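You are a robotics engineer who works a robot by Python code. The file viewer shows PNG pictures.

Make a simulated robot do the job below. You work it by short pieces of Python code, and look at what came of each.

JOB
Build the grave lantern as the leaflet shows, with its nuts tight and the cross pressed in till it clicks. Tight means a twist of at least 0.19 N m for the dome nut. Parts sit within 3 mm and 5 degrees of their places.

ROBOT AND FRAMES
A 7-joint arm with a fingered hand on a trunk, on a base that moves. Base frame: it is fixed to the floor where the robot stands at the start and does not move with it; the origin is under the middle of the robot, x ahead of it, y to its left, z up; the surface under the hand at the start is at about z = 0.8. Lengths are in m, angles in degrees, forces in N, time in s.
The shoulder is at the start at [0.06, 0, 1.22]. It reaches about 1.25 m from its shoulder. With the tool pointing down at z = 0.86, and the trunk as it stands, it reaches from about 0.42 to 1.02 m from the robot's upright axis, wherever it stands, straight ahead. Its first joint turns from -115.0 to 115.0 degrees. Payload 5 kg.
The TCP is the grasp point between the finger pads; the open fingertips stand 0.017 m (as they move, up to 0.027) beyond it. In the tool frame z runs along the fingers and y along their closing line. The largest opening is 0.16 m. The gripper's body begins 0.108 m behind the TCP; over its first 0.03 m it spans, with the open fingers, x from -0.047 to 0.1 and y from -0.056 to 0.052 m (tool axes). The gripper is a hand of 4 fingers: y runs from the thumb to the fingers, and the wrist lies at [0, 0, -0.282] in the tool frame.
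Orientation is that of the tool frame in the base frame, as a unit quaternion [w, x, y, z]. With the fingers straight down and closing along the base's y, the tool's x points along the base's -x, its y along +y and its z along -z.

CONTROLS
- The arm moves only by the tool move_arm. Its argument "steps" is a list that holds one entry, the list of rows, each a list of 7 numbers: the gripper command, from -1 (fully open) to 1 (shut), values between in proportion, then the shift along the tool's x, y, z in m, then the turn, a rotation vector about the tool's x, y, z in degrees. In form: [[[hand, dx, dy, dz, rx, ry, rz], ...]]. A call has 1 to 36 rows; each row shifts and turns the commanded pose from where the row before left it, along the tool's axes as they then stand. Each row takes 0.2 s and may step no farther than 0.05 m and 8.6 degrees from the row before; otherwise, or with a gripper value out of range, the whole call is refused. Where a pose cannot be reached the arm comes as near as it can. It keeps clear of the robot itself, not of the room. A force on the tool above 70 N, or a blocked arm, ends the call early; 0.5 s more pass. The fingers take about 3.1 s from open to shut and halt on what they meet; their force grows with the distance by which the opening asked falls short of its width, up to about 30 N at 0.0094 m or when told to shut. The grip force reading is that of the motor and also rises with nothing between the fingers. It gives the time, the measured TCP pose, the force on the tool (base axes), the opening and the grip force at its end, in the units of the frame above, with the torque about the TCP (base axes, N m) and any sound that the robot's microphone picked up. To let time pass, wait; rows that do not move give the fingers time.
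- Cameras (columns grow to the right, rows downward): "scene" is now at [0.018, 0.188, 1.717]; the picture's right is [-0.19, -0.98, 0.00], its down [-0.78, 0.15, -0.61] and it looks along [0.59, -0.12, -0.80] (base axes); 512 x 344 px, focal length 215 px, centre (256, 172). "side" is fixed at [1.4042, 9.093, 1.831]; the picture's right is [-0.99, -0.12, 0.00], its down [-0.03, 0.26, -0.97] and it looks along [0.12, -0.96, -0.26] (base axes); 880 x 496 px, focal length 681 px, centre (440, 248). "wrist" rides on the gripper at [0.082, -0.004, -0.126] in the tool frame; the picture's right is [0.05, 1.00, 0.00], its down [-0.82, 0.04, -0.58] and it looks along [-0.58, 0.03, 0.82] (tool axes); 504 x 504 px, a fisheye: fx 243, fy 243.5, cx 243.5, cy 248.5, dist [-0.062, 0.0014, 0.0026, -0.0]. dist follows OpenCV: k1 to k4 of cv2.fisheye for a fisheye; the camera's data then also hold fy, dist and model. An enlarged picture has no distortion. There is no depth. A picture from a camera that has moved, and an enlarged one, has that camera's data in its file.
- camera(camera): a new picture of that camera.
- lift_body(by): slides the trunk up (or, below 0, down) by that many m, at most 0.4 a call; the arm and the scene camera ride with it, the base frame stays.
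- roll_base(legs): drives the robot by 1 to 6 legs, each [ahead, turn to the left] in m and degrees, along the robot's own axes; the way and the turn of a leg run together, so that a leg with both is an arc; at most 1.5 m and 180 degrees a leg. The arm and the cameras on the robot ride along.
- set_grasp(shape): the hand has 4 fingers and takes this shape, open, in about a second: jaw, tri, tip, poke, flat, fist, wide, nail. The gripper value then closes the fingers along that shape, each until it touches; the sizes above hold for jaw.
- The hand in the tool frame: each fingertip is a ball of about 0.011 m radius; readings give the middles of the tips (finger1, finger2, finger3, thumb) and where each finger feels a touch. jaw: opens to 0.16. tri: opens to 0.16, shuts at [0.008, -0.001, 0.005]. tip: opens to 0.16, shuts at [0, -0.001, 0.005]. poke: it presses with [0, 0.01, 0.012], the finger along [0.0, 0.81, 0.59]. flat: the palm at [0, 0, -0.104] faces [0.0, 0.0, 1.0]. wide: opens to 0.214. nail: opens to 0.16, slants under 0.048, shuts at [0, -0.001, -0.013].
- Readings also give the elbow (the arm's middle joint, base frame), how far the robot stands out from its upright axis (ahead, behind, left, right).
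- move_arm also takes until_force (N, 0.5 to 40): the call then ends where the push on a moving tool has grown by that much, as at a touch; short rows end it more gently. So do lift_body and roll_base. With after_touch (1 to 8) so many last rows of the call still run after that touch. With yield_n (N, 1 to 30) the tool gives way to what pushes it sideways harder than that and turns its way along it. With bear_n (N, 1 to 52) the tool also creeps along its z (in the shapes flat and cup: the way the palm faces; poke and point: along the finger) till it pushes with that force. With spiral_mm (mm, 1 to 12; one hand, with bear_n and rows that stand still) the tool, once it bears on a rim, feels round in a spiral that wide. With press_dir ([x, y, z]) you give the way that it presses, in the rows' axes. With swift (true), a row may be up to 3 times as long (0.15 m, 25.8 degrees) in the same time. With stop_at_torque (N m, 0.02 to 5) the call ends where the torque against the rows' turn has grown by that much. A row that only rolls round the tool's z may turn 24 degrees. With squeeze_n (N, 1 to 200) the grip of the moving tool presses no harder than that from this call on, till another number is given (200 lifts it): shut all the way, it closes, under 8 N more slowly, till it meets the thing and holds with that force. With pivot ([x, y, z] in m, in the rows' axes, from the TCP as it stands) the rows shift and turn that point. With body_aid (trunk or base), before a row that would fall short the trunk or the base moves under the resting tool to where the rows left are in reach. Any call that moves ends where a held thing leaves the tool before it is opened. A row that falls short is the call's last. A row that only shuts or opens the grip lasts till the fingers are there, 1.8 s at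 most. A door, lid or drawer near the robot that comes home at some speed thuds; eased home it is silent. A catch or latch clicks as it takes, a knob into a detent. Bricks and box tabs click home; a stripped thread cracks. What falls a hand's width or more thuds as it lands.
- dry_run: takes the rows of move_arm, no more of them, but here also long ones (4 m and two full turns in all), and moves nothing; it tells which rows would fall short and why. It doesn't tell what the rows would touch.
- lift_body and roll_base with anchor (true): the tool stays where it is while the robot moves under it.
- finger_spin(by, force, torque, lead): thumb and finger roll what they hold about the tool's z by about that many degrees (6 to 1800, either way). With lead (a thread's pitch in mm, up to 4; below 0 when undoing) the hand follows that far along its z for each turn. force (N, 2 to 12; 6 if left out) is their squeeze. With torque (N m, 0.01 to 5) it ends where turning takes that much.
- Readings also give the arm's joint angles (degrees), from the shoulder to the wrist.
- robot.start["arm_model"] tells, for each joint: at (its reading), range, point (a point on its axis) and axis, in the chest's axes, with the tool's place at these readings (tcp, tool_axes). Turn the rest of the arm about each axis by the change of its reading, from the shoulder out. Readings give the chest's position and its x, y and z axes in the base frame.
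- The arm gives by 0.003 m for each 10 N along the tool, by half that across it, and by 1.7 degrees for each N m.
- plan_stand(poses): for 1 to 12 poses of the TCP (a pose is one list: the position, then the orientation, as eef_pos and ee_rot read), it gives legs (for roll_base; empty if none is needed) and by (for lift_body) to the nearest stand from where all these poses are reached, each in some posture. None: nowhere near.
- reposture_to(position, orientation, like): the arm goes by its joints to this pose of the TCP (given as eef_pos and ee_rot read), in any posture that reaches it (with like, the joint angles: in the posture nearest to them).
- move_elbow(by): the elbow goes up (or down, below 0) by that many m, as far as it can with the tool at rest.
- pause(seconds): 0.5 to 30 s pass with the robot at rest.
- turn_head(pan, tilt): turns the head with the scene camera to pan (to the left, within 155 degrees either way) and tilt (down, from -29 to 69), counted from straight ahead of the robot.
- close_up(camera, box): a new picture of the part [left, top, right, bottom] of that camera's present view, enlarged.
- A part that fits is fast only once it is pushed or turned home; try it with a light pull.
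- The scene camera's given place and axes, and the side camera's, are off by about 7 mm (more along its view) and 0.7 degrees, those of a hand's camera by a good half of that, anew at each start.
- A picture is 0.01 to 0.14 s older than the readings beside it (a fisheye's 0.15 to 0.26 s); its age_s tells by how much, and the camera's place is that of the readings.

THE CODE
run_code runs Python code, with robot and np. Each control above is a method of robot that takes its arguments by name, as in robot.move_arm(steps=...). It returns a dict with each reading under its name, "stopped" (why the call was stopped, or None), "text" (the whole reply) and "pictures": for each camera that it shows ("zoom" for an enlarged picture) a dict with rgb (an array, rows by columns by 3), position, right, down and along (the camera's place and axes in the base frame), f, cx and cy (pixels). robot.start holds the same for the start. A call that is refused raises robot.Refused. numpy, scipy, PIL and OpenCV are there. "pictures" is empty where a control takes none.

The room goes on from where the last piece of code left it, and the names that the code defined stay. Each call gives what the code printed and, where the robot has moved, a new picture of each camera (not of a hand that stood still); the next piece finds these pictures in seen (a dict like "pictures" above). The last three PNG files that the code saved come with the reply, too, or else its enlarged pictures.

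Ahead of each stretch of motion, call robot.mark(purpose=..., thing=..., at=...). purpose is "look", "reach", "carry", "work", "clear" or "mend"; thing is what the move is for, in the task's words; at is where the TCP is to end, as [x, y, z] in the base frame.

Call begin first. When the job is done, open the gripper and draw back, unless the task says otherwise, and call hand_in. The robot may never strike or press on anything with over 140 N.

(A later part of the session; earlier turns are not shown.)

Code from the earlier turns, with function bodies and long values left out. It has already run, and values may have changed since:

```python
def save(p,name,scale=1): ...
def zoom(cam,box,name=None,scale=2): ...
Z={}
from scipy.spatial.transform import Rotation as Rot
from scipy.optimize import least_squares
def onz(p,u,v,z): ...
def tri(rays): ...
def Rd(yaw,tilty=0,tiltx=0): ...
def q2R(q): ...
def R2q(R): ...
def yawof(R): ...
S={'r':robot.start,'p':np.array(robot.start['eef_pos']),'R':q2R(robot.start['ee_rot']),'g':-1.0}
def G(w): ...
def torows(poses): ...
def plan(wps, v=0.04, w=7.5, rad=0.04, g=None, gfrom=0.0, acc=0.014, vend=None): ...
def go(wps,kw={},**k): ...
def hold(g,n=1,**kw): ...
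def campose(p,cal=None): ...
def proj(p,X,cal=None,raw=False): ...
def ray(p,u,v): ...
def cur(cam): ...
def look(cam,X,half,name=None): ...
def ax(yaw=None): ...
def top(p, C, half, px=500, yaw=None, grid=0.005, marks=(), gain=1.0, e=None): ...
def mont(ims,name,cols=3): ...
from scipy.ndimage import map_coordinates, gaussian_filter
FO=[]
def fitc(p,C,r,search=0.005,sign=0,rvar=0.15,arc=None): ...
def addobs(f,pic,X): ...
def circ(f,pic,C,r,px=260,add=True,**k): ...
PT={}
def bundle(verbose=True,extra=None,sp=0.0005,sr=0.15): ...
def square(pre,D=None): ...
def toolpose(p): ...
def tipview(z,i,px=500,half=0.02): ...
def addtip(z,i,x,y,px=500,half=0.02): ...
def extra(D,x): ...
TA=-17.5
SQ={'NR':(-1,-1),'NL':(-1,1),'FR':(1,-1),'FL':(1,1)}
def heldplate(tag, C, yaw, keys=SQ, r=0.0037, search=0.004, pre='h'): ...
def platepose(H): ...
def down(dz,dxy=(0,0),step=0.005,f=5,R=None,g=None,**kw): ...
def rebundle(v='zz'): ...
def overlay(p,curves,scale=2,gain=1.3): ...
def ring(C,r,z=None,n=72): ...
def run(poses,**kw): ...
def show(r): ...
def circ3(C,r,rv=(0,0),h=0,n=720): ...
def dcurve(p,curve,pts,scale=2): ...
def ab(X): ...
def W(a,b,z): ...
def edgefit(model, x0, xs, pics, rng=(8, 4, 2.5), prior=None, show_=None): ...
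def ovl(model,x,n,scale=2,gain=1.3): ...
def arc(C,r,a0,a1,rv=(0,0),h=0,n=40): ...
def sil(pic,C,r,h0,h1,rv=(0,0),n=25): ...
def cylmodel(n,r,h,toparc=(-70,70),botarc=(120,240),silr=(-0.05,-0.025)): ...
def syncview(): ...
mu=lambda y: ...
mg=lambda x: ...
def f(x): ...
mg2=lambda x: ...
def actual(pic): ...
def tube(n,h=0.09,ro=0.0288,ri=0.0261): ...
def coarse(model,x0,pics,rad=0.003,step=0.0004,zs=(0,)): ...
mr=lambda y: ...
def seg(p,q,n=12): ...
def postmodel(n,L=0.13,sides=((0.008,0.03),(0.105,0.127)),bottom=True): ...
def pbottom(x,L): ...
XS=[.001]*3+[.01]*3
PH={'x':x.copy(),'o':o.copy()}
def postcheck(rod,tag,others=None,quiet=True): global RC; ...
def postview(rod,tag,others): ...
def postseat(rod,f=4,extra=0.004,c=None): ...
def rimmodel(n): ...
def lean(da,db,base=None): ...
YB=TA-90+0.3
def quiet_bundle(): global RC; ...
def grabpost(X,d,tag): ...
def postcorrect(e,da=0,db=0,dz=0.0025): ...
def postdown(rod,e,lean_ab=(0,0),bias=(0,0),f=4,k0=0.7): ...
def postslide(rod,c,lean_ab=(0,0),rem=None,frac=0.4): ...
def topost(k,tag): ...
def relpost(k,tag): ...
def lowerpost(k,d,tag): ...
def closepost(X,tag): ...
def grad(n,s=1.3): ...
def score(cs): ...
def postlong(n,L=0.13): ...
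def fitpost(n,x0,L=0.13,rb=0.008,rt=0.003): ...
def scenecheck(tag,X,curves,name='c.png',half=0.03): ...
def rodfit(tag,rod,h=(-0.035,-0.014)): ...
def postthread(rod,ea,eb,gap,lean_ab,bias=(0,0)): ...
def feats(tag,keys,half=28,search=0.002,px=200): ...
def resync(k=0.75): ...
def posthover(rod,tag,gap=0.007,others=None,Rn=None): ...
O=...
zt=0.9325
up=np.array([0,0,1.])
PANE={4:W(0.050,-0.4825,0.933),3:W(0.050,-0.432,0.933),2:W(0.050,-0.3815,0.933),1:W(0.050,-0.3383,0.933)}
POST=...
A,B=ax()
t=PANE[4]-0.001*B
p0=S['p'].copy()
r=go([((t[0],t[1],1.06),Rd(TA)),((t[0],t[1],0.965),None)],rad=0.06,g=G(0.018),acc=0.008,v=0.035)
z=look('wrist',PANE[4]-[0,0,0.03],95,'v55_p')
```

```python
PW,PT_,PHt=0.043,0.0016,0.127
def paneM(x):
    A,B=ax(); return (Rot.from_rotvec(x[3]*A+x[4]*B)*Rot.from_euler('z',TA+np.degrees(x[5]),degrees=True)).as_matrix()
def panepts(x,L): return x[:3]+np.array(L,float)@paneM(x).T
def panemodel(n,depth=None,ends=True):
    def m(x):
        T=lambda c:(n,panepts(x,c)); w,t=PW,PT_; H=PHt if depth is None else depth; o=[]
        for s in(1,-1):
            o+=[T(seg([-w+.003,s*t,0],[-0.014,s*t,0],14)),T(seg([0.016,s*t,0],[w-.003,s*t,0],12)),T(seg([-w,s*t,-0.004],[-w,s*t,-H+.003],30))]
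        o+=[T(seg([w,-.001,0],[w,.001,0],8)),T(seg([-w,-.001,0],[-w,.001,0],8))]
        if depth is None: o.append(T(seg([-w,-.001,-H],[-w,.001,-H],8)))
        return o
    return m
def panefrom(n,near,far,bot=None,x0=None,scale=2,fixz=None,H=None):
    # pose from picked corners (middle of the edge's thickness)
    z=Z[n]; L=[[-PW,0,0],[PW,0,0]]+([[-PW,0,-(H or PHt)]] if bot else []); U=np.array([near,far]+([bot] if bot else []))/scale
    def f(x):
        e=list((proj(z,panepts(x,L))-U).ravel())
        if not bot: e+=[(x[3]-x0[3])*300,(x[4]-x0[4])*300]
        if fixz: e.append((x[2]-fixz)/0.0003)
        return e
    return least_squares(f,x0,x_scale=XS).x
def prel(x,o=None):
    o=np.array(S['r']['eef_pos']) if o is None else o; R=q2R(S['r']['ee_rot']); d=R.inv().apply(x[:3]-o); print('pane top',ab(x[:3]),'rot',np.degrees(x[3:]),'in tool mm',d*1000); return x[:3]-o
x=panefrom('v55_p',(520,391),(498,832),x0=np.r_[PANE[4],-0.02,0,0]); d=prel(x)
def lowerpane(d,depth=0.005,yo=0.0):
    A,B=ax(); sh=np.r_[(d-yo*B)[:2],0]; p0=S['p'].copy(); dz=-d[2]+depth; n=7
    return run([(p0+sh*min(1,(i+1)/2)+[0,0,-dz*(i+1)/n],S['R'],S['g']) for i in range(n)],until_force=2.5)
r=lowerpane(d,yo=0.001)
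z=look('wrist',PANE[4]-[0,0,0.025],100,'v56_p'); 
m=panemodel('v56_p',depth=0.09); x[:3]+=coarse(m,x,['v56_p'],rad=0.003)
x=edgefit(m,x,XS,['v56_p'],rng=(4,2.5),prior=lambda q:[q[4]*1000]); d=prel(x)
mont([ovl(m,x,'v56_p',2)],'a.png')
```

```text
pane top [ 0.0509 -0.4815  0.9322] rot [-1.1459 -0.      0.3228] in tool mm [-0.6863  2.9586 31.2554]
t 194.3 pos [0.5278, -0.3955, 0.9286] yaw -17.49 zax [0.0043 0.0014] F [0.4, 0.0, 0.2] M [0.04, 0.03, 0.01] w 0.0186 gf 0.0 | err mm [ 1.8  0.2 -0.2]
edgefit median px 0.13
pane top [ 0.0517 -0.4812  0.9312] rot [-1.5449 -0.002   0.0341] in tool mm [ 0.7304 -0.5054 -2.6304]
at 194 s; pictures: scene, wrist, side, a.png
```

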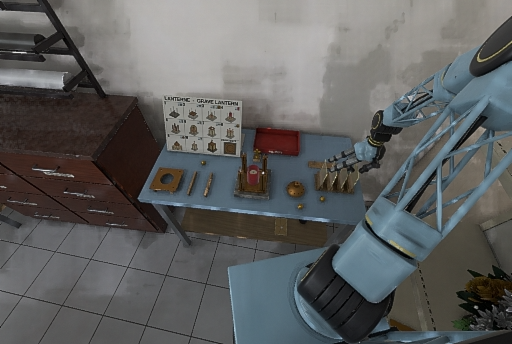

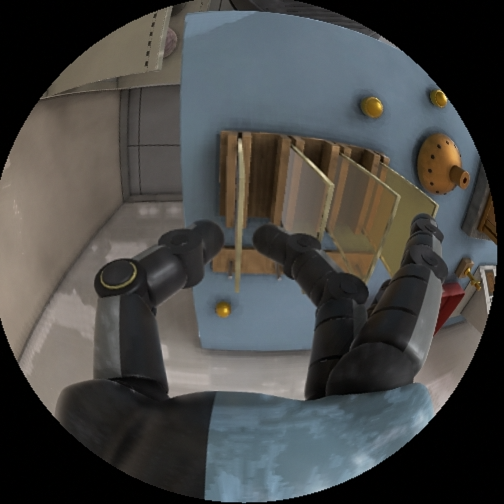

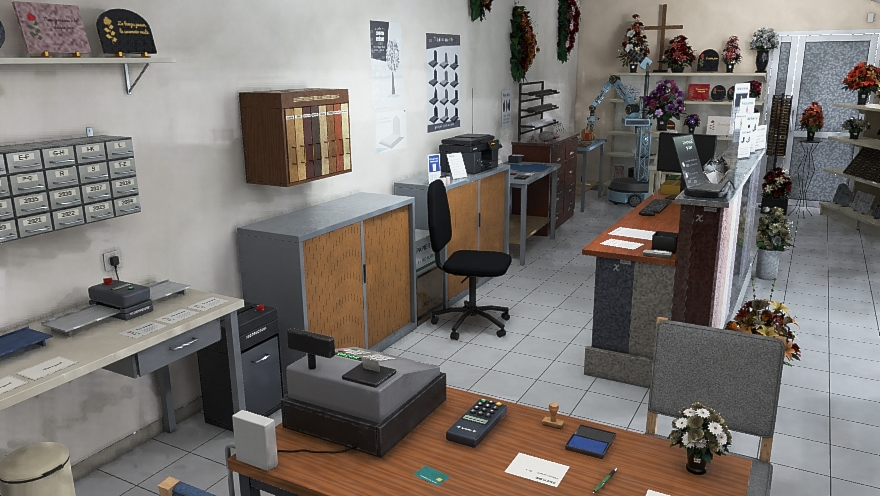

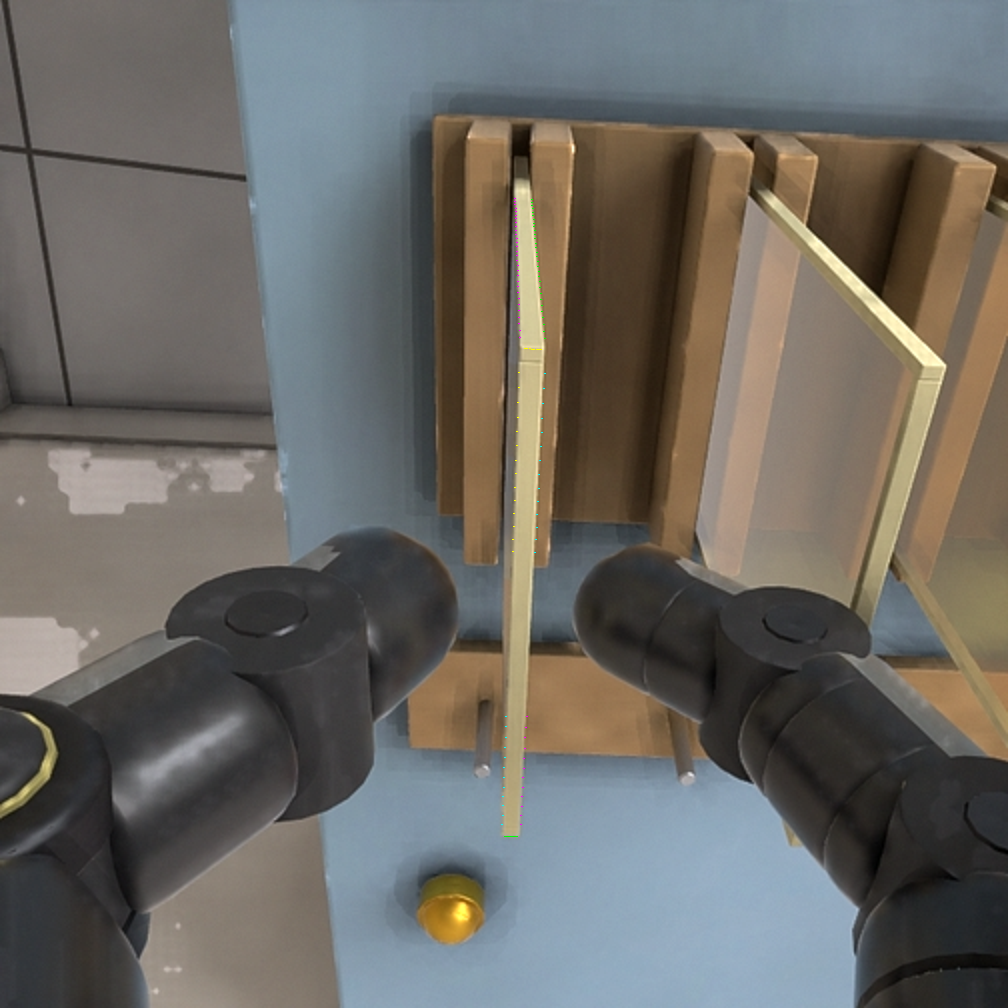

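```python
q=S['p']-0.003*B-0.0005*A+[0,0,-0.002]
r=run([(q,S['R'],S['g']),(q,S['R'],1.0)],squeeze_n=14)
r=hold(1.0,1); print(r['fingertips'])
z=look('wrist',PANE[4]-[0,0,0.025],100,'v57_p'); save(z,'a.png',2)
```

```text
t 195.8 pos [0.5267, -0.399, 0.9259] yaw -17.49 zax [0.0043 0.0014] F [-0.2, 1.2, 0.4] M [0.01, -0.03, -0.02] w 0.0017 gf 14.3 | err mm [ 2.1 -0.6 -0.9]
   >> touch: [-, [-0.0002, 0.0002, 0.0049], -, [0.0001, -0.0027, 0.0036]]
t 196.7 pos [0.5284, -0.3974, 0.927] yaw -17.38 zax [0.0012 0.0079] F [1.2, 3.2, 1.3] M [0.21, 0.03, -0.01] w 0.0013 gf 14.1 | err mm [3.8 1.  0.2]
   >> mean force: [0.61, 1.71, 0.2]
   >> touch: [[0.0306, 0.0925, -0.0075], [0.0001, -0.0007, 0.0052], [-0.0305, 0.0932, -0.006], [0.0004, -0.0026, 0.0034]]
[[0.0296, 0.1044, 0.0006], [-0.0003, 0.0076, 0.0057], [-0.0301, 0.1067, -0.0006], [0.0001, -0.0118, 0.0029]]
at 197 s; pictures: scene, wrist, side, a.png
```

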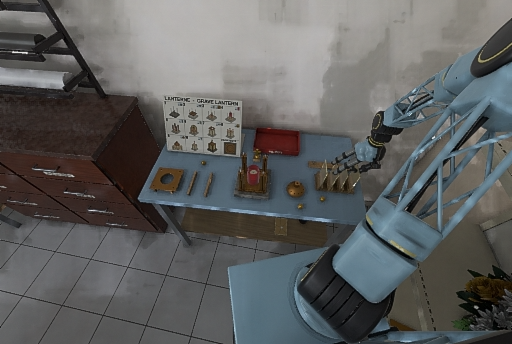

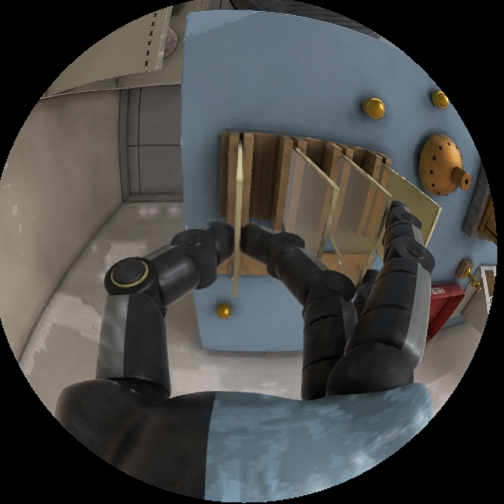

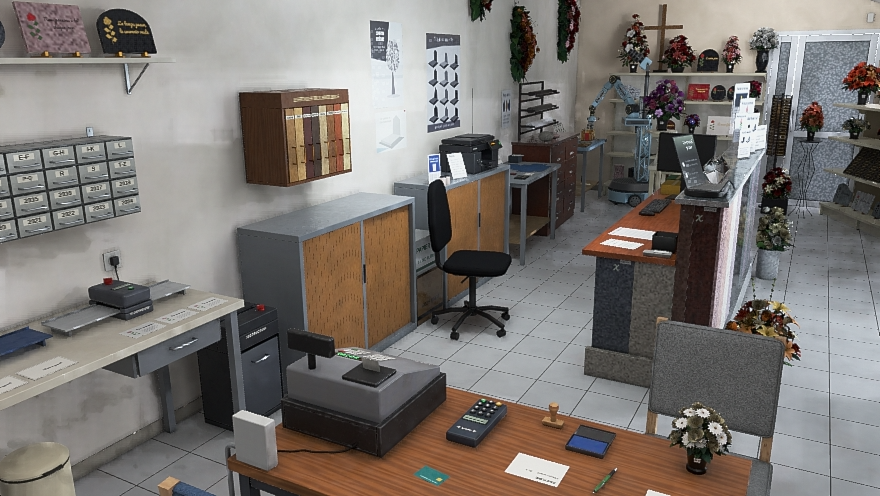

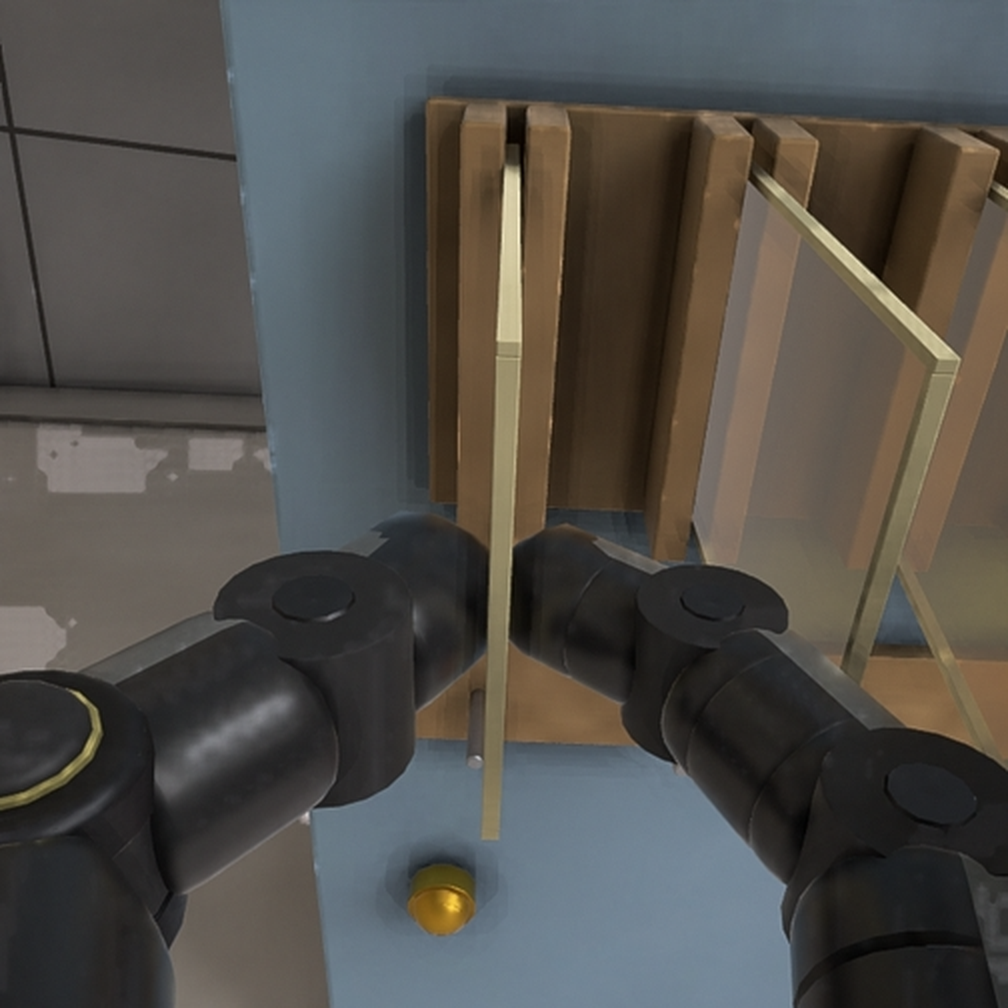

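```python
robot.mark(purpose="carry",thing="glass pane",at=[float(v) for v in W(0,0.0493,0.957)])
p0=S['p'].copy()
r=run([(p0+[0,0,dz],S['R'],S['g']) for dz in (0.004,0.011,0.021,0.033,0.045,0.055,0.06)]); print(r['fingertips'])
o=np.array(r['eef_pos'])
z=look('wrist',o-[0,0,0.025],100,'v58_p'); save(z,'a.png',2)
```

```text
t 198.5 pos [0.5264, -0.3989, 0.9855] yaw -17.36 zax [0.0026 0.0037] F [0.7, -0.2, -1.9] M [-0.03, -0.01, -0.03] w 0.0013 gf 13.7 | err mm [ 1.8 -0.5 -1.3]
   >> touch: [-, [0.0004, 0.0001, 0.0058], -, [-0.0008, -0.0017, 0.0036]]
[[0.0298, 0.0964, 0.0046], [-0.0003, 0.0076, 0.0057], [-0.0298, 0.0981, 0.0041], [0.0001, -0.0118, 0.0029]]
at 199 s; pictures: scene, wrist, side, a.png
```

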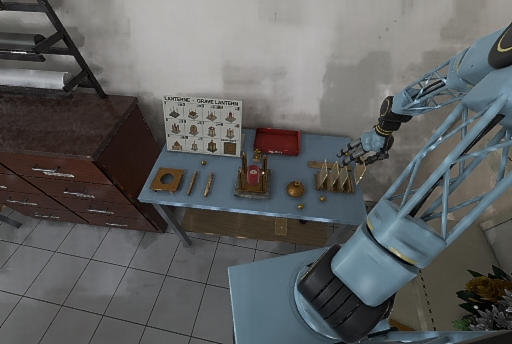

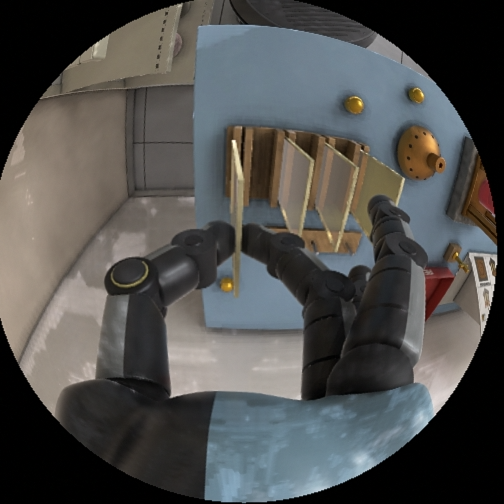

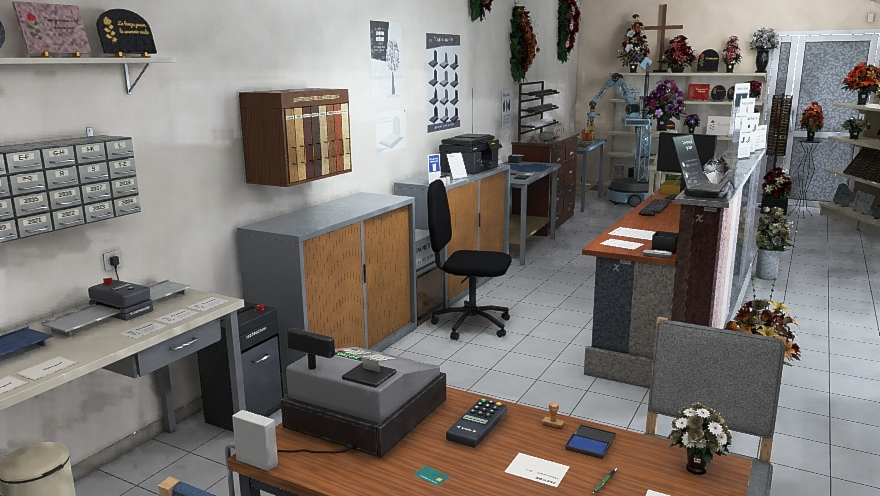

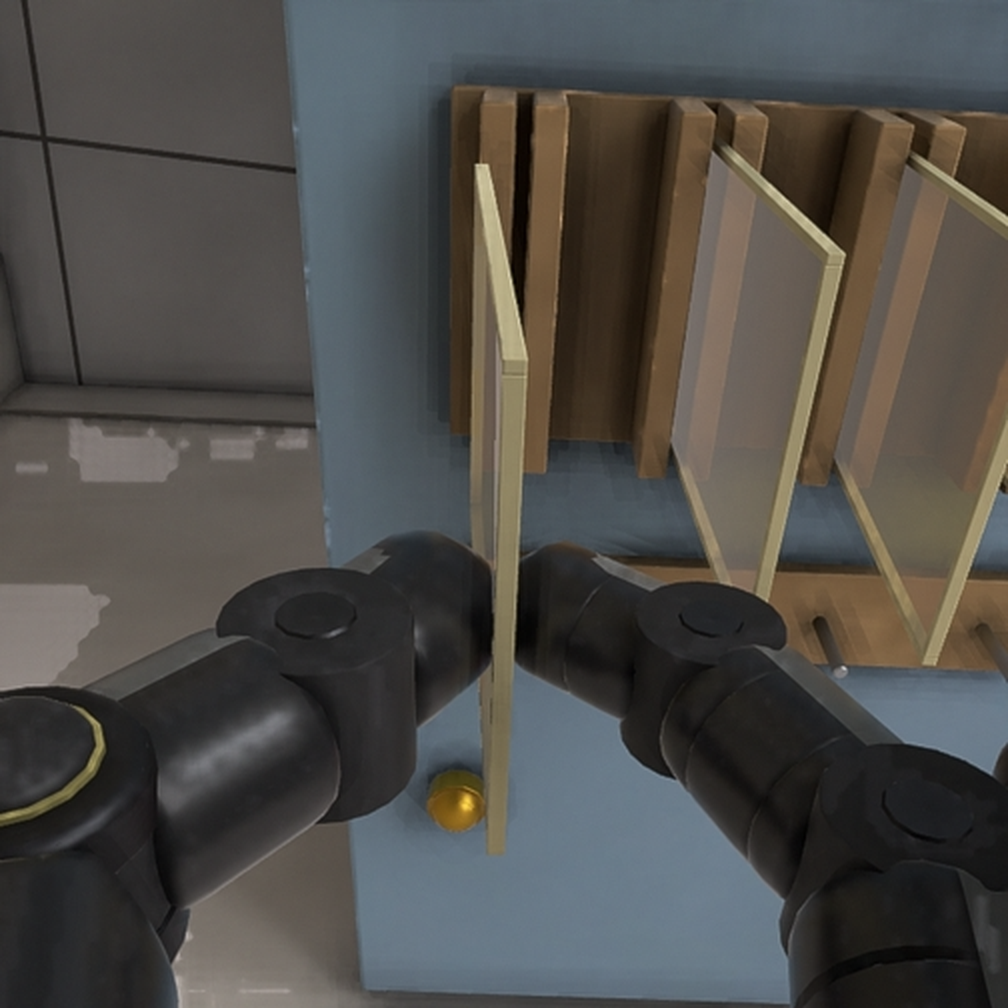

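```python
def fitpane(n,x0,rb=0.006,rt=0.002):
    x=np.array(x0,float); M=paneM(x); A,B=ax(); ex=M[:,0]
    full=panemodel(n); mt=lambda q:[c for i,c in enumerate(full(q)) if i in(0,1,3,4,6,7)]; ms=lambda q:[c for i,c in enumerate(full(q)) if i in(2,5,8)]
    best=(-1,)
    for yw in np.radians([-1.5,-0.75,0,0.75,1.5]):
        q=x+np.r_[0,0,0,0,0,yw]; d=coarse(mt,q,[n],rad=rt,step=0.0004,zs=(-0.001,0,0.001)); q[:3]+=d; s=score(mt(q))
        if s>best[0]: best=(s,q)
    x=best[1]; g=np.arange(-rb,rb+1e-9,0.0004)/PHt; g2=np.arange(-0.003,0.00301,0.0004)/PHt; ey=M[:,1]
    def dq(u,v): w=u*ex+v*ey; return np.r_[0,0,0,w@A,w@B,0]
    b=max(((score(ms(x+dq(u,v))),u,v) for u in g for v in g2)); x=x+dq(b[1],b[2])
    x=edgefit(full,x,XS,[n],rng=(3,2.5,2))
    return x,full
def paneinfo(x):
    bt=panepts(x,[[-PW,0,-PHt],[PW,0,-PHt]]); print('pane top',ab(x[:3]),'rot',np.round(np.degrees(x[3:]),2),'foot corners',ab(bt[0]),ab(bt[1])); return bt
x=panefrom('v58_p',(514,361),(496,854),(482,165),x0=np.r_[o+[0,0,0.004],-0.05,0,0]); paneinfo(x)
x,m=fitpane('v58_p',x,rb=0.002,rt=0.0008); paneinfo(x); prel(x)
z2=look('scene',x[:3]-[0,0,0.06],28,'v58_s'); syncview()
outline=lambda x:[seg(*panepts(x,[a,b]),30) for a,b in(([-PW,0,0],[PW,0,0]),([-PW,0,0],[-PW,0,-PHt]),([PW,0,0],[PW,0,-PHt]),([-PW,0,-PHt],[PW,0,-PHt]))]
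mont([ovl(m,x,'v58_p',1.6),overlay(z2,outline(x),3).crop((400,100,1150,900))],'a.png')
```

```text
pane top [ 0.0506 -0.4851  0.9941] rot [-3.99 -0.28  0.34] foot corners [ 0.0082 -0.4942  0.8672] [ 0.0942 -0.4937  0.8676]
edgefit median px 0.14
pane top [ 0.0503 -0.4851  0.9946] rot [-4.12 -0.17  0.08] foot corners [ 0.0077 -0.4943  0.8678] [ 0.0937 -0.4941  0.868 ]
pane top [ 0.0503 -0.4851  0.9946] rot [-4.121  -0.174   0.0823] in tool mm [ 1.7934 -0.6846 -9.0738]
at 199 s; pictures: a.png
```

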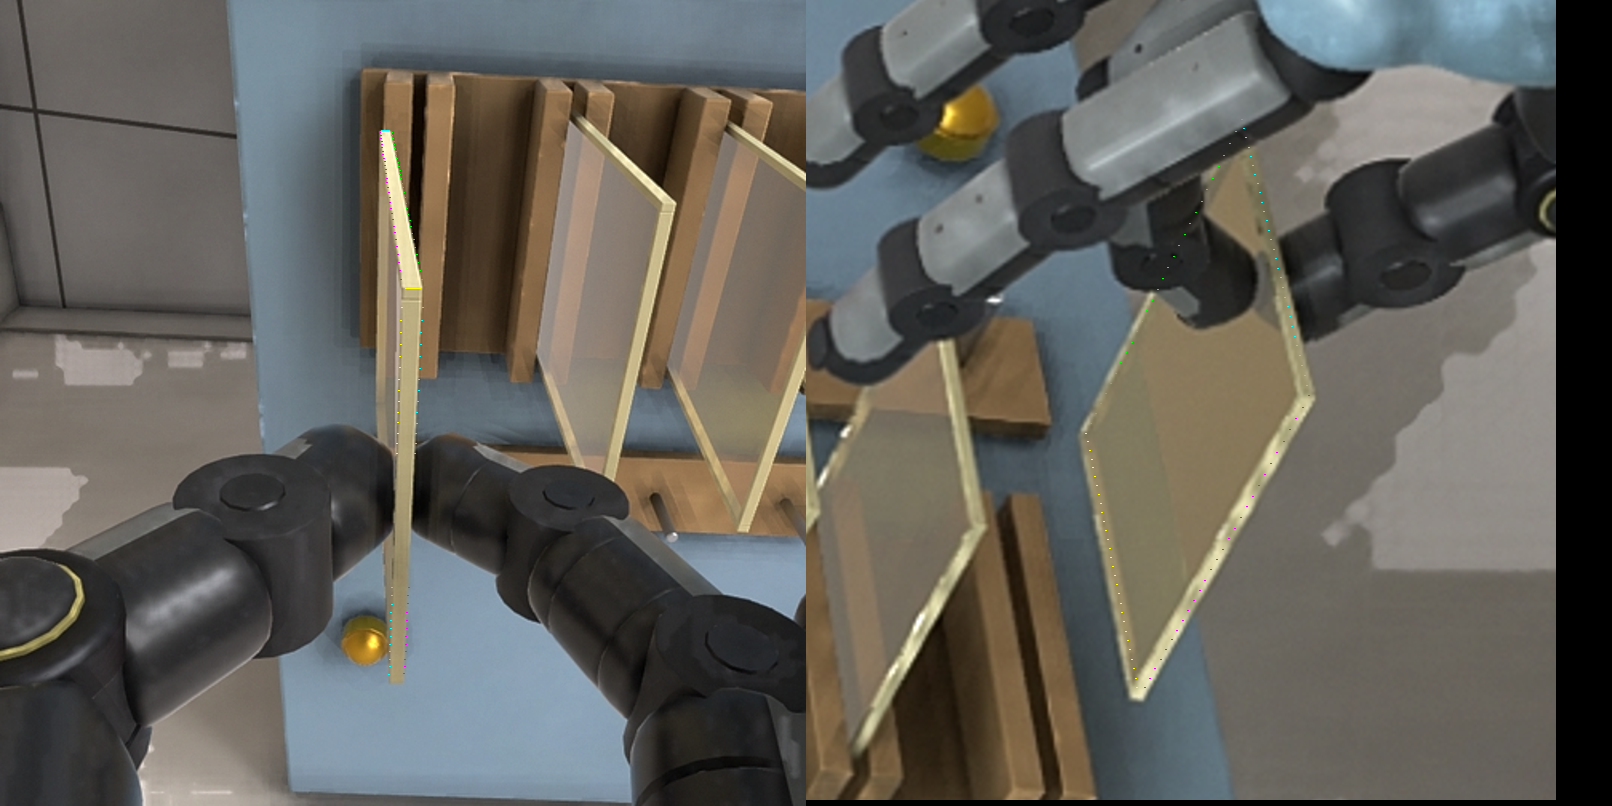

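```python
SIDE={'L':('NL','FL',0),'F':('FL','FR',-90),'R':('FR','NR',-180),'N':('NR','NL',90)}   # post under the camera, other post, yaw
def panehover(side,x,o,gap=0.023,zc=1.15,lift=False):
    n_,f_,yw=SIDE[side]; mid=(POST[n_]+POST[f_])/2
    Mdes=Rot.from_euler('z',TA+yw,degrees=True); Mnow=Rot.from_matrix(paneM(x)); dR=Mdes*Mnow.inv()
    Rn=dR*S['R']; t=mid+[0,0,gap+PHt]-dR.apply(x[:3]-o)
    robot.mark(purpose="carry",thing="glass pane",at=[float(t[0]),float(t[1]),0.954])
    p0=S['p'].copy(); y0=yawof(S['R']); 
    dy=yw-(np.degrees(x[5])); part=lambda k:Rot.from_euler('z',dy*k,degrees=True)*S['R']
    h=np.array([t[0],t[1],zc]); g=np.array([p0[0],p0[1],zc])
    r=go([(g,part(0.1 if p0[2]>1.06 else 0)),((g+h)/2,part(0.55)),(h,Rn),(t,None)],rad=0.06,v=0.04,acc=0.008,w=8.3)
    PH['x']=np.r_[mid+[0,0,gap+PHt],0,0,np.radians(yw)]; PH['o']=t.copy(); PH['side']=side
def panecheck(tag,others,rb=0.004):
    n_,f_,yw=SIDE[PH['side']]; o=np.array(S['r']['eef_pos'])
    ims=feats(tag,others,search=0.003,px=150); mont(ims,'b.png',6)
    look('wrist',o-[0,0,0.025],100,tag+'_p'); quiet_bundle()
    x=PH['x'].copy(); x[:3]+=actual(tag+'_p')-PH['o']
    x,m=fitpane(tag+'_p',x,rb=rb); PH['x']=x.copy(); PH['o']=actual(tag+'_p'); bt=paneinfo(x)
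    ex,ey=ax(TA+yw); e0=bt[0]-POST[n_]; e1=bt[1]-POST[f_]
    E=np.array([(e0@ex+e1@ex)/2,e0@ey,e1@ey,(e0[2]+e1[2])/2]); print('foot error mm: along %.2f, across near %.2f far %.2f, gap %.2f'%tuple(E*1000))
    gr=[(tag+'_p',c) for k in(n_,f_) for q,c in postmodel('x',sides=(),bottom=False)(np.r_[POST[k],0,0,0])]
    mont([ovl(lambda _:m(x)+gr,0,tag+'_p',2)],'a.png')
    return E
panehover('L',x,o)
E=panecheck('v59',['rodNR','rodNL','rodFR','rodFL','rfNR','dome'])
```

```text
t 203.3 pos [0.6394, 0.125, 1.1036] yaw -17.60 zax [0.0222 0.0653] F [-0.2, 0.3, -1.5] M [-0.01, -0.01, 0.0] w 0.0013 gf 13.8 | err mm [ 0.2 -1.5 -0.9]
   >> touch: [-, [0.0001, 0.0016, 0.0048], -, [0.0, -0.0018, 0.0045]]
wrist mm [ 4.6979 -4.0658 -3.4217] deg [-0.1365 -0.5291  0.0496] sd [0.2343 0.354  0.4926] [0.0673 0.0594 0.0592]
rms mm 0.18 [(('rodNL', 'v59_rodNL'), np.float64(1.59)), (('rodNR', 'v59_rodNR'), np.float64(0.46)), (('rfNR', 'v59_rfNR'), np.float64(0.34))]
('wrist', 203.3) [ 0.17 -0.33  1.45] [ 0.08  0.12 -0.02]
edgefit median px 0.20
pane top [0.0016 0.0498 1.1136] rot [-0.71 -0.23 -0.28] foot corners [-0.0409  0.0484  0.9864] [0.0451 0.048  0.9867]
foot error mm: along 2.17, across near -0.84 far -1.16, gap 23.07
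at 203 s; pictures: scene, wrist, side, b.png, a.png
```

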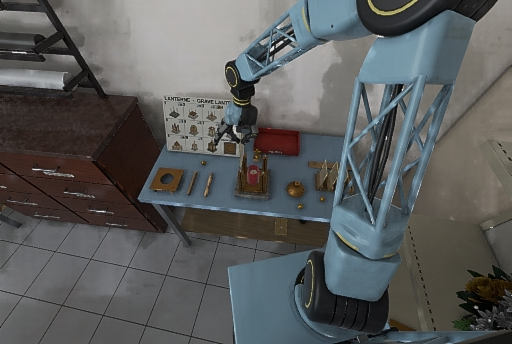

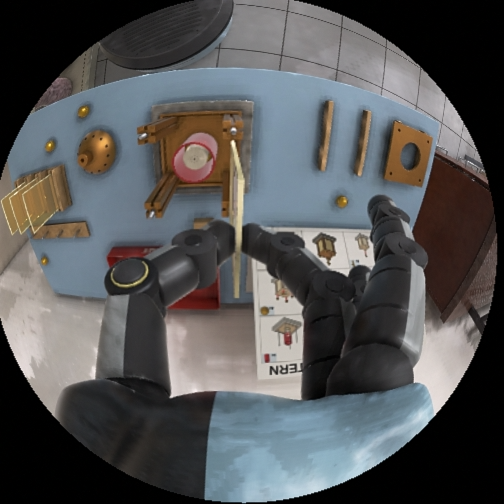

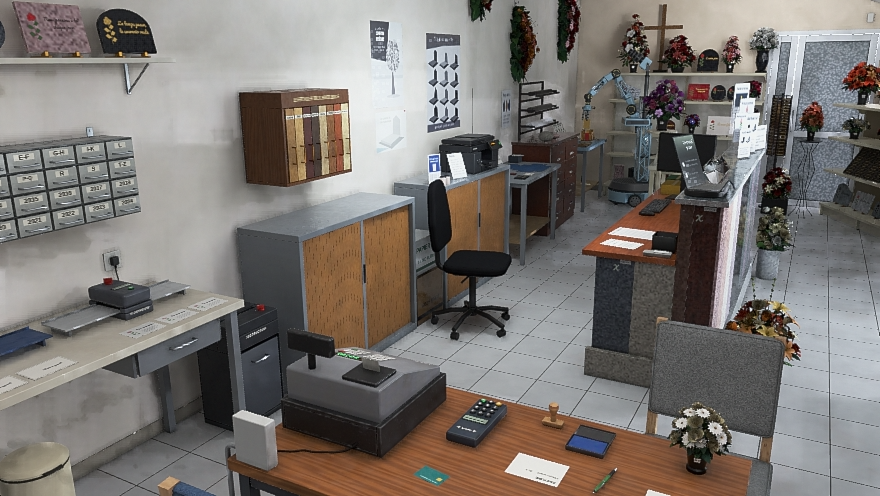

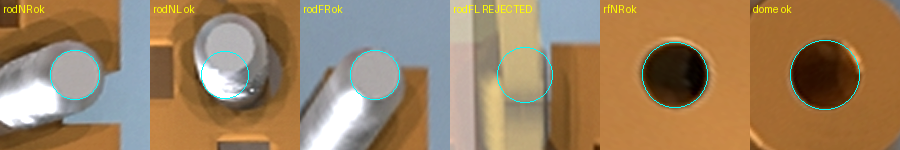

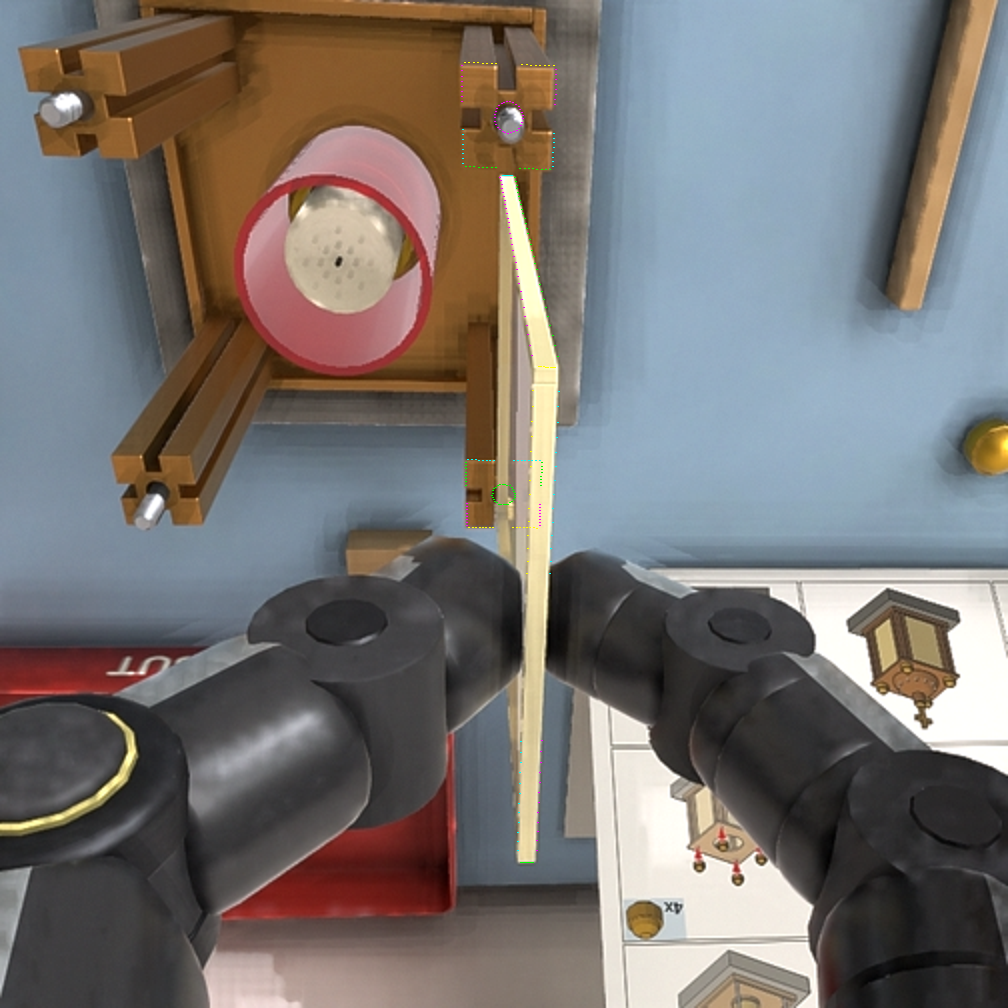

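```python
def refine(tag,keys):
    ch=False
    for k in keys:
        n=tag+'_'+k; ob=[o for o in FO if o[:2]==(k,n)]
        if not ob: continue
        X=onz(Z[n],*ob[0][2:],PT[k][2])
        if np.linalg.norm(X-PT[k])>0.0006:
            FO.remove(ob[0]); ch=True; print('dropped',k)
            break
    return ch
def settle(tag,keys):
    import io,contextlib
    with contextlib.redirect_stdout(io.StringIO()): rebundle()
    for it in range(3):
        ob=[o for o in FO if o[1].startswith(tag+'_')]
        if len(ob)<2: break
        er=[np.linalg.norm(np.cross(PT[o[0]]-ray(Z[o[1]],*o[2:])[0],ray(Z[o[1]],*o[2:])[1])) for o in ob]; i=int(np.argmax(er))
        if er[i]<0.00045: break
        FO.remove(ob[i]); print('dropped',ob[i][0],round(er[i]*1000,2))
        with contextlib.redirect_stdout(io.StringIO()): rebundle()
    syncview(); ob=[o for o in FO if o[1].startswith(tag+'_')]
    if ob: print('refs',[o[0] for o in ob],'dp',np.round(Z[ob[0][1]]['dp']*1000,1),np.round(np.degrees(Z[ob[0][1]]['dr']),2))
def panecheck(tag,others,rb=0.004):
    n_,f_,yw=SIDE[PH['side']]; o=np.array(S['r']['eef_pos']); ex,ey=ax(TA+yw)
    ims=feats(tag,others,search=0.003,px=150)
    look('wrist',o-[0,0,0.025],100,tag+'_p')
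    x=PH['x'].copy(); x[:3]+=o-PH['o']; look('wrist',panepts(x,[[-PW-0.003,0,-PHt]])[0],21,tag+'_f'); settle(tag,others)
    x=PH['x'].copy(); x[:3]+=actual(tag+'_p')-PH['o']
    x,m=fitpane(tag+'_p',x,rb=rb)
    mf=lambda q:[(tag+'_f',panepts(q,seg([-PW,s*PT_,-PHt+0.001],[-PW,s*PT_,-PHt+0.03],20))) for s in(1,-1)]+[(tag+'_f',panepts(q,seg([-PW,-.0012,-PHt],[-PW,.0012,-PHt],20)))]
    x=edgefit(lambda q:m(q)+mf(q),x,XS,[tag+'_p',tag+'_f'],rng=(4,2.5))
    PH['x']=x.copy(); PH['o']=actual(tag+'_p'); bt=paneinfo(x)
    mp=lambda y:postmodel(tag+'_f',sides=(),bottom=False)(np.r_[y[0],y[1],0.9635,0,0,y[2]])[1:]
    y=edgefit(mp,np.r_[POST[n_][:2],np.radians(yw)],[.001,.001,.01],[tag+'_f'],rng=(5,3,2)); print('post',n_,ab(np.r_[y[:2],0.9635]),'was',ab(POST[n_]),'yaw %.1f'%np.degrees(y[2])); pn=np.r_[y[:2],0.9635]
    e0=bt[0]-pn; e1=bt[1]-POST[f_]
    E=np.array([(e0@ex+e1@ex)/2,e0@ey,e1@ey,(e0[2]+e1[2])/2]); print('foot error mm: along %.2f, across near %.2f far %.2f, gap %.2f'%tuple(E*1000),'| play near %.2f far %.2f'%((e0@ex-0.006)*1000,(-e1@ex-0.006)*1000))
    mont([ovl(m,x,tag+'_p',1.5),ovl(lambda _:mf(x)+mp(y),0,tag+'_f',1.5,1.0)],'a.png')
    return E
def panecorrect(E,dz,level=True,k=1.0,steps=None):
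    n_,f_,yw=SIDE[PH['side']]; ex,ey=ax(TA+yw); x=PH['x']; A,B=ax()
    dR=Rot.from_euler('z',-(E[2]-E[1])/0.086)
    if level: dR=dR*Rot.from_rotvec(-(x[3]*A+x[4]*B))
    foot=panepts(x,[[0,0,-PHt]])[0]; o=PH['o']; mv=dR.apply(foot-o)-(foot-o)
    sh=-(E[0]*ex+(E[1]+E[2])/2*ey)*k-mv*[1,1,0]; p0=S['p'].copy(); Rn=dR*S['R']; n=steps or max(2,int(dz/0.004))
    r=run([(p0+sh+[0,0,-dz*(i+1)/n],Rn,S['g']) for i in range(n)],until_force=1.8)
    if level: x[3:5]=0
    x[5]-=(E[2]-E[1])/0.086
    return r
FO[:]=[o for o in FO if o[:2]!=('rodNL','v59_rodNL')]
E=panecheck('v59',['rodNR','rodFR','rfNR','dome'])
panecorrect(E,E[3]-0.006)
E=panecheck('v60',['rodNR','rodNL','rodFR','rfNR','dome'])
```

```text
refs ['rodNR', 'rodFR', 'rfNR', 'dome'] dp [-0.4  0.2  1.7] [0.02 0.06 0.02]
edgefit median px 0.19
edgefit median px 0.29
pane top [0.0011 0.0502 1.1138] rot [-0.75 -0.34 -0.3 ] foot corners [-0.0412  0.0488  0.9866] [0.0448 0.0483 0.9871]
edgefit median px 0.18
post NL [-0.0495  0.0491  0.9635] was [-0.0496  0.0493  0.9635] yaw 0.3
foot error mm: along 1.84, across near -0.33 far -0.88, gap 23.32 | play near 2.34 far -1.34
t 204.6 pos [0.6381, 0.1262, 1.0879] yaw -17.18 zax [0.0171 0.0863] F [0.8, 0.3, -0.6] M [0.01, 0.0, 0.01] w 0.0013 gf 14.2 | err mm [0.2 0.3 0.7]
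   >> touch: [-, [0.0001, 0.0012, 0.0044], -, [-0.0003, -0.0025, 0.0046]]
refs ['rodNR', 'rodFR', 'rfNR', 'dome'] dp [ 0.1 -0.6  0.2] [-0.03 -0.04 -0.07]
edgefit median px 0.16
edgefit median px 0.12
pane top [0.0005 0.049  1.0944] rot [ 0.34 -0.52  0.1 ] foot corners [-0.0413  0.0497  0.9671] [0.0447 0.0498 0.9678]
edgefit median px 0.10
post NL [-0.0497  0.0495  0.9635] was [-0.0496  0.0493  0.9635] yaw 0.3
foot error mm: along 1.77, across near 0.16 far 0.63, gap 3.95 | play near 2.37 far -1.16
at 205 s; pictures: scene, wrist, side, a.png
```

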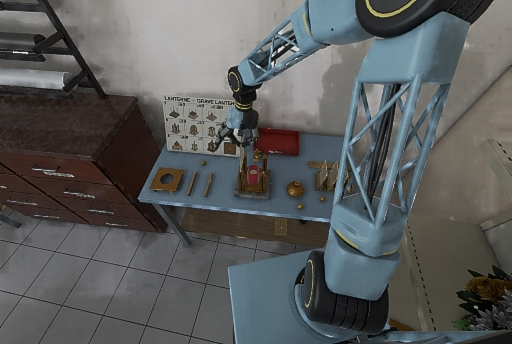

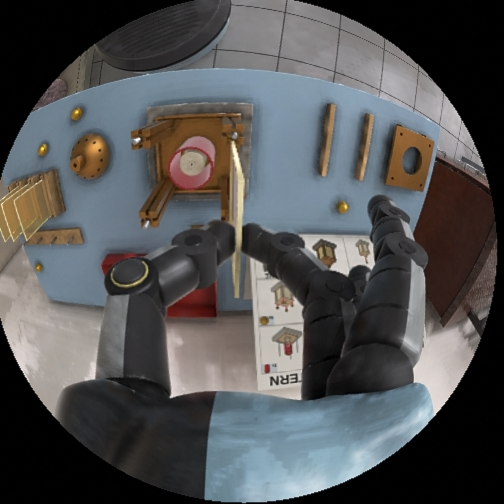

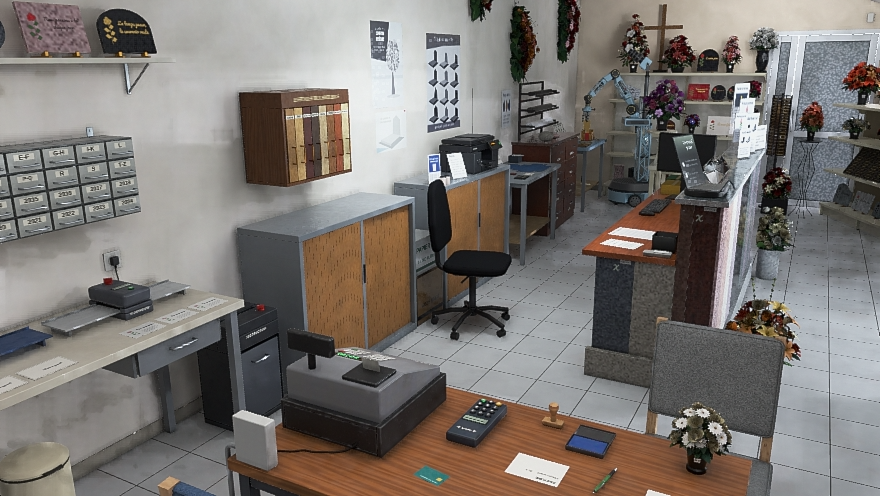

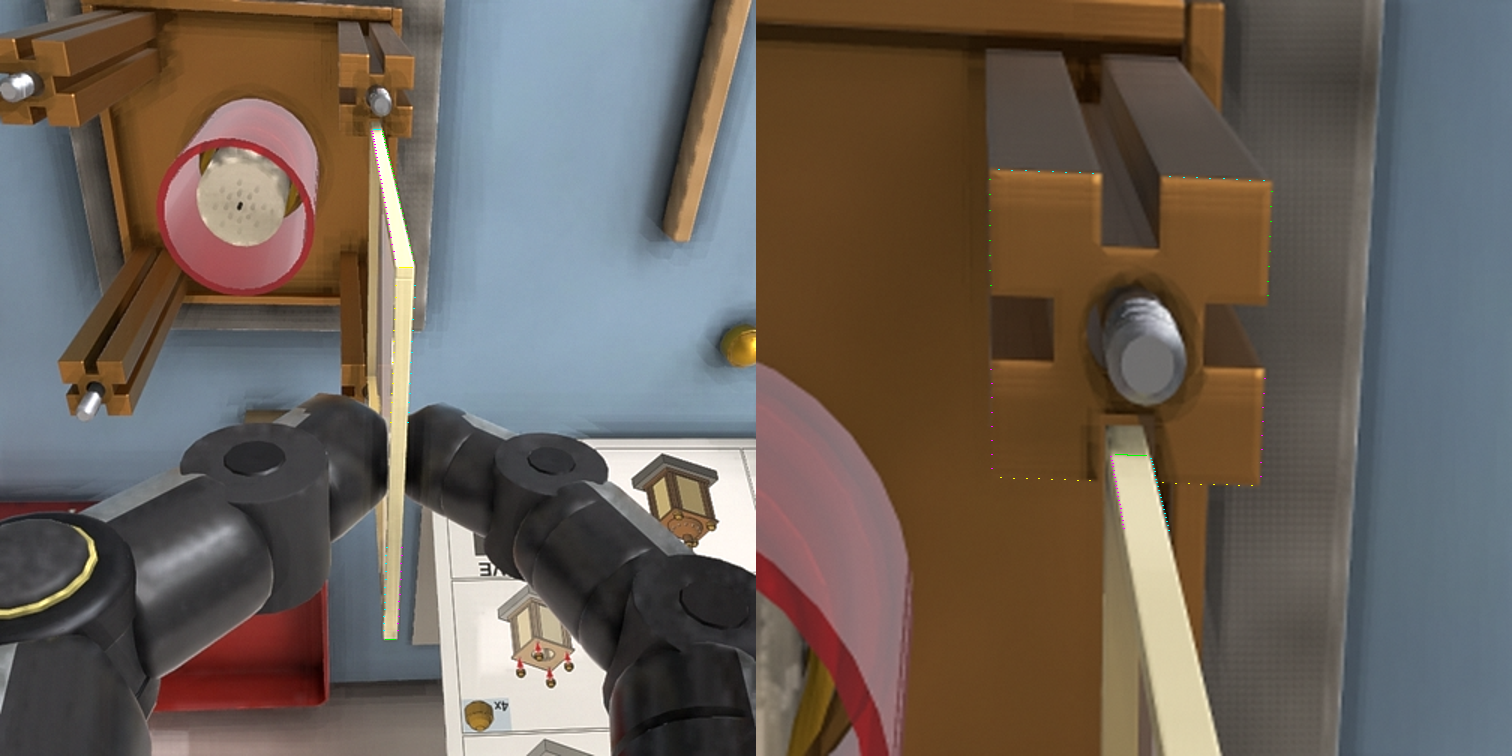

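```python
def footend(n,x):
    hs=np.arange(-0.03,0.045,0.0001); pts=panepts(x,np.c_[np.full(len(hs),-PW),0*hs,-PHt-hs]); uv=proj(Z[n],pts)-0.5
    im=np.asarray(Z[n]['rgb']).astype(float); c=[map_coordinates(im[...,k],[uv[:,1],uv[:,0]],order=1,mode='nearest') for k in range(3)]
    ok=(c[1]/(c[0]+1)>0.86)&(c[2]/(c[1]+1)<0.92); i=np.argmax(~ok[20:])+20
    return uv[i]+0.5
def panecheck(tag,others,rb=0.004):
    n_,f_,yw=SIDE[PH['side']]; o=np.array(S['r']['eef_pos']); ex,ey=ax(TA+yw)
    ims=feats(tag,others,search=0.003,px=150)
    look('wrist',o-[0,0,0.025],100,tag+'_p')
    x=PH['x'].copy(); x[:3]+=o-PH['o']; look('wrist',panepts(x,[[-PW-0.003,0,-PHt]])[0],21,tag+'_f'); settle(tag,others)
    x=PH['x'].copy(); x[:3]+=actual(tag+'_p')-PH['o']
    x,m=fitpane(tag+'_p',x,rb=rb)
    mf=lambda q:[(tag+'_f',panepts(q,seg([-PW,s*PT_,-PHt+0.012],[-PW,s*PT_,-PHt+0.035],20))) for s in(1,-1)]
    m2=lambda q:m(q)[:8]+mf(q)
    uv=footend(tag+'_f',x); A,B=ax()
    def dq(v): w=v*paneM(x)[:,1]; return np.r_[0,0,0,w@A,w@B,0]
    x=x+dq(least_squares(lambda v:proj(Z[tag+'_f'],panepts(x+dq(v[0]),[[-PW,0,-PHt]])[0])[1]-uv[1],[0.0],x_scale=0.01).x[0])
    x=edgefit(m2,x,XS,[tag+'_p',tag+'_f'],rng=(3,2.5),prior=lambda q:[proj(Z[tag+'_f'],panepts(q,[[-PW,0,-PHt]])[0])[1]-uv[1]]*30)
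    PH['x']=x.copy(); PH['o']=actual(tag+'_p'); bt=paneinfo(x)
    mp=lambda y:postmodel(tag+'_f',sides=(),bottom=False)(np.r_[y[0],y[1],0.9635,0,0,y[2]])[1:]
    y=edgefit(mp,np.r_[POST[n_][:2],np.radians(yw)],[.001,.001,.01],[tag+'_f'],rng=(6,3,2)); print('post',n_,ab(np.r_[y[:2],0.9635]),'was',ab(POST[n_]),'yaw %.1f'%np.degrees(y[2])); pn=np.r_[y[:2],0.9635]
    e0=bt[0]-pn; e1=bt[1]-POST[f_]
    E=np.array([(e0@ex+e1@ex)/2,e0@ey,e1@ey,(e0[2]+e1[2])/2]); print('foot error mm: along %.2f, across near %.2f far %.2f, gap %.2f'%tuple(E*1000),'| play near %.2f far %.2f'%((e0@ex-0.006)*1000,(-e1@ex-0.006)*1000))
    mont([ovl(m,x,tag+'_p',1.5),ovl(lambda _:[(tag+'_f',panepts(x,seg([-PW,-.0012,-PHt],[-PW,.0012,-PHt],20)))]+mf(x)+mp(y),0,tag+'_f',1.5,1.0)],'a.png')
    return E
E=panecheck('v60',['rodNR','rodFR','rfNR','dome'])
def paneenter(E,k=0.8,f=1.8):
    ex,ey=ax(TA+SIDE[PH['side']][2]); sh=-(E[0]*ex+(E[1]+E[2])/2*ey)*k; p0=S['p'].copy(); g=E[3]
    return run([(p0+sh+[0,0,-d],S['R'],S['g']) for d in (g*0.3,g*0.7,g+0.001,g+0.003,g+0.005,g+0.008,g+0.011,g+0.015)],until_force=f)
if abs(E[0])<0.001 and abs(E[1]+E[2])<0.0016:
    r=paneenter(E)
    z=look('wrist',POST['NL']+0.005*A,21,'v61_f'); z2=look('wrist',np.array(r['eef_pos'])-[0,0,0.025],100,'v61_p'); mont([overlay(z2,[],1.5,1),overlay(z,[],1.5,1)],'b.png')
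```

```text
refs ['rodNR', 'rodFR', 'rfNR', 'dome'] dp [ 0.1 -0.6  0.2] [-0.03 -0.04 -0.07]
edgefit median px 0.02
edgefit median px 0.09
pane top [-0.0001  0.0489  1.0956] rot [0.24 0.28 0.21] foot corners [-0.0437  0.0492  0.9688] [0.0423 0.0495 0.9684]
edgefit median px 0.18
post NL [-0.0497  0.0495  0.9635] was [-0.0496  0.0493  0.9635] yaw 0.3
foot error mm: along -0.61, across near -0.27 far 0.36, gap 5.08 | play near -0.01 far 1.21
t 206.0 pos [0.6379, 0.1252, 1.0825] yaw -17.18 zax [0.0171 0.0863] F [0.3, 0.0, 0.2] M [0.0, 0.03, -0.01] w 0.0015 gf 13.8 | err mm [-0.4 -0.5  0. ]
   >> touch: [-, [0.0001, 0.0016, 0.0046], -, [-0.0007, -0.0017, 0.0042]]
   >> stopped in row 5: the force on the tool changed by as much as was asked; the commanded pose now lies on the row's line, as far along as the tool got
at 206 s; pictures: scene, wrist, side, a.png, b.png
```

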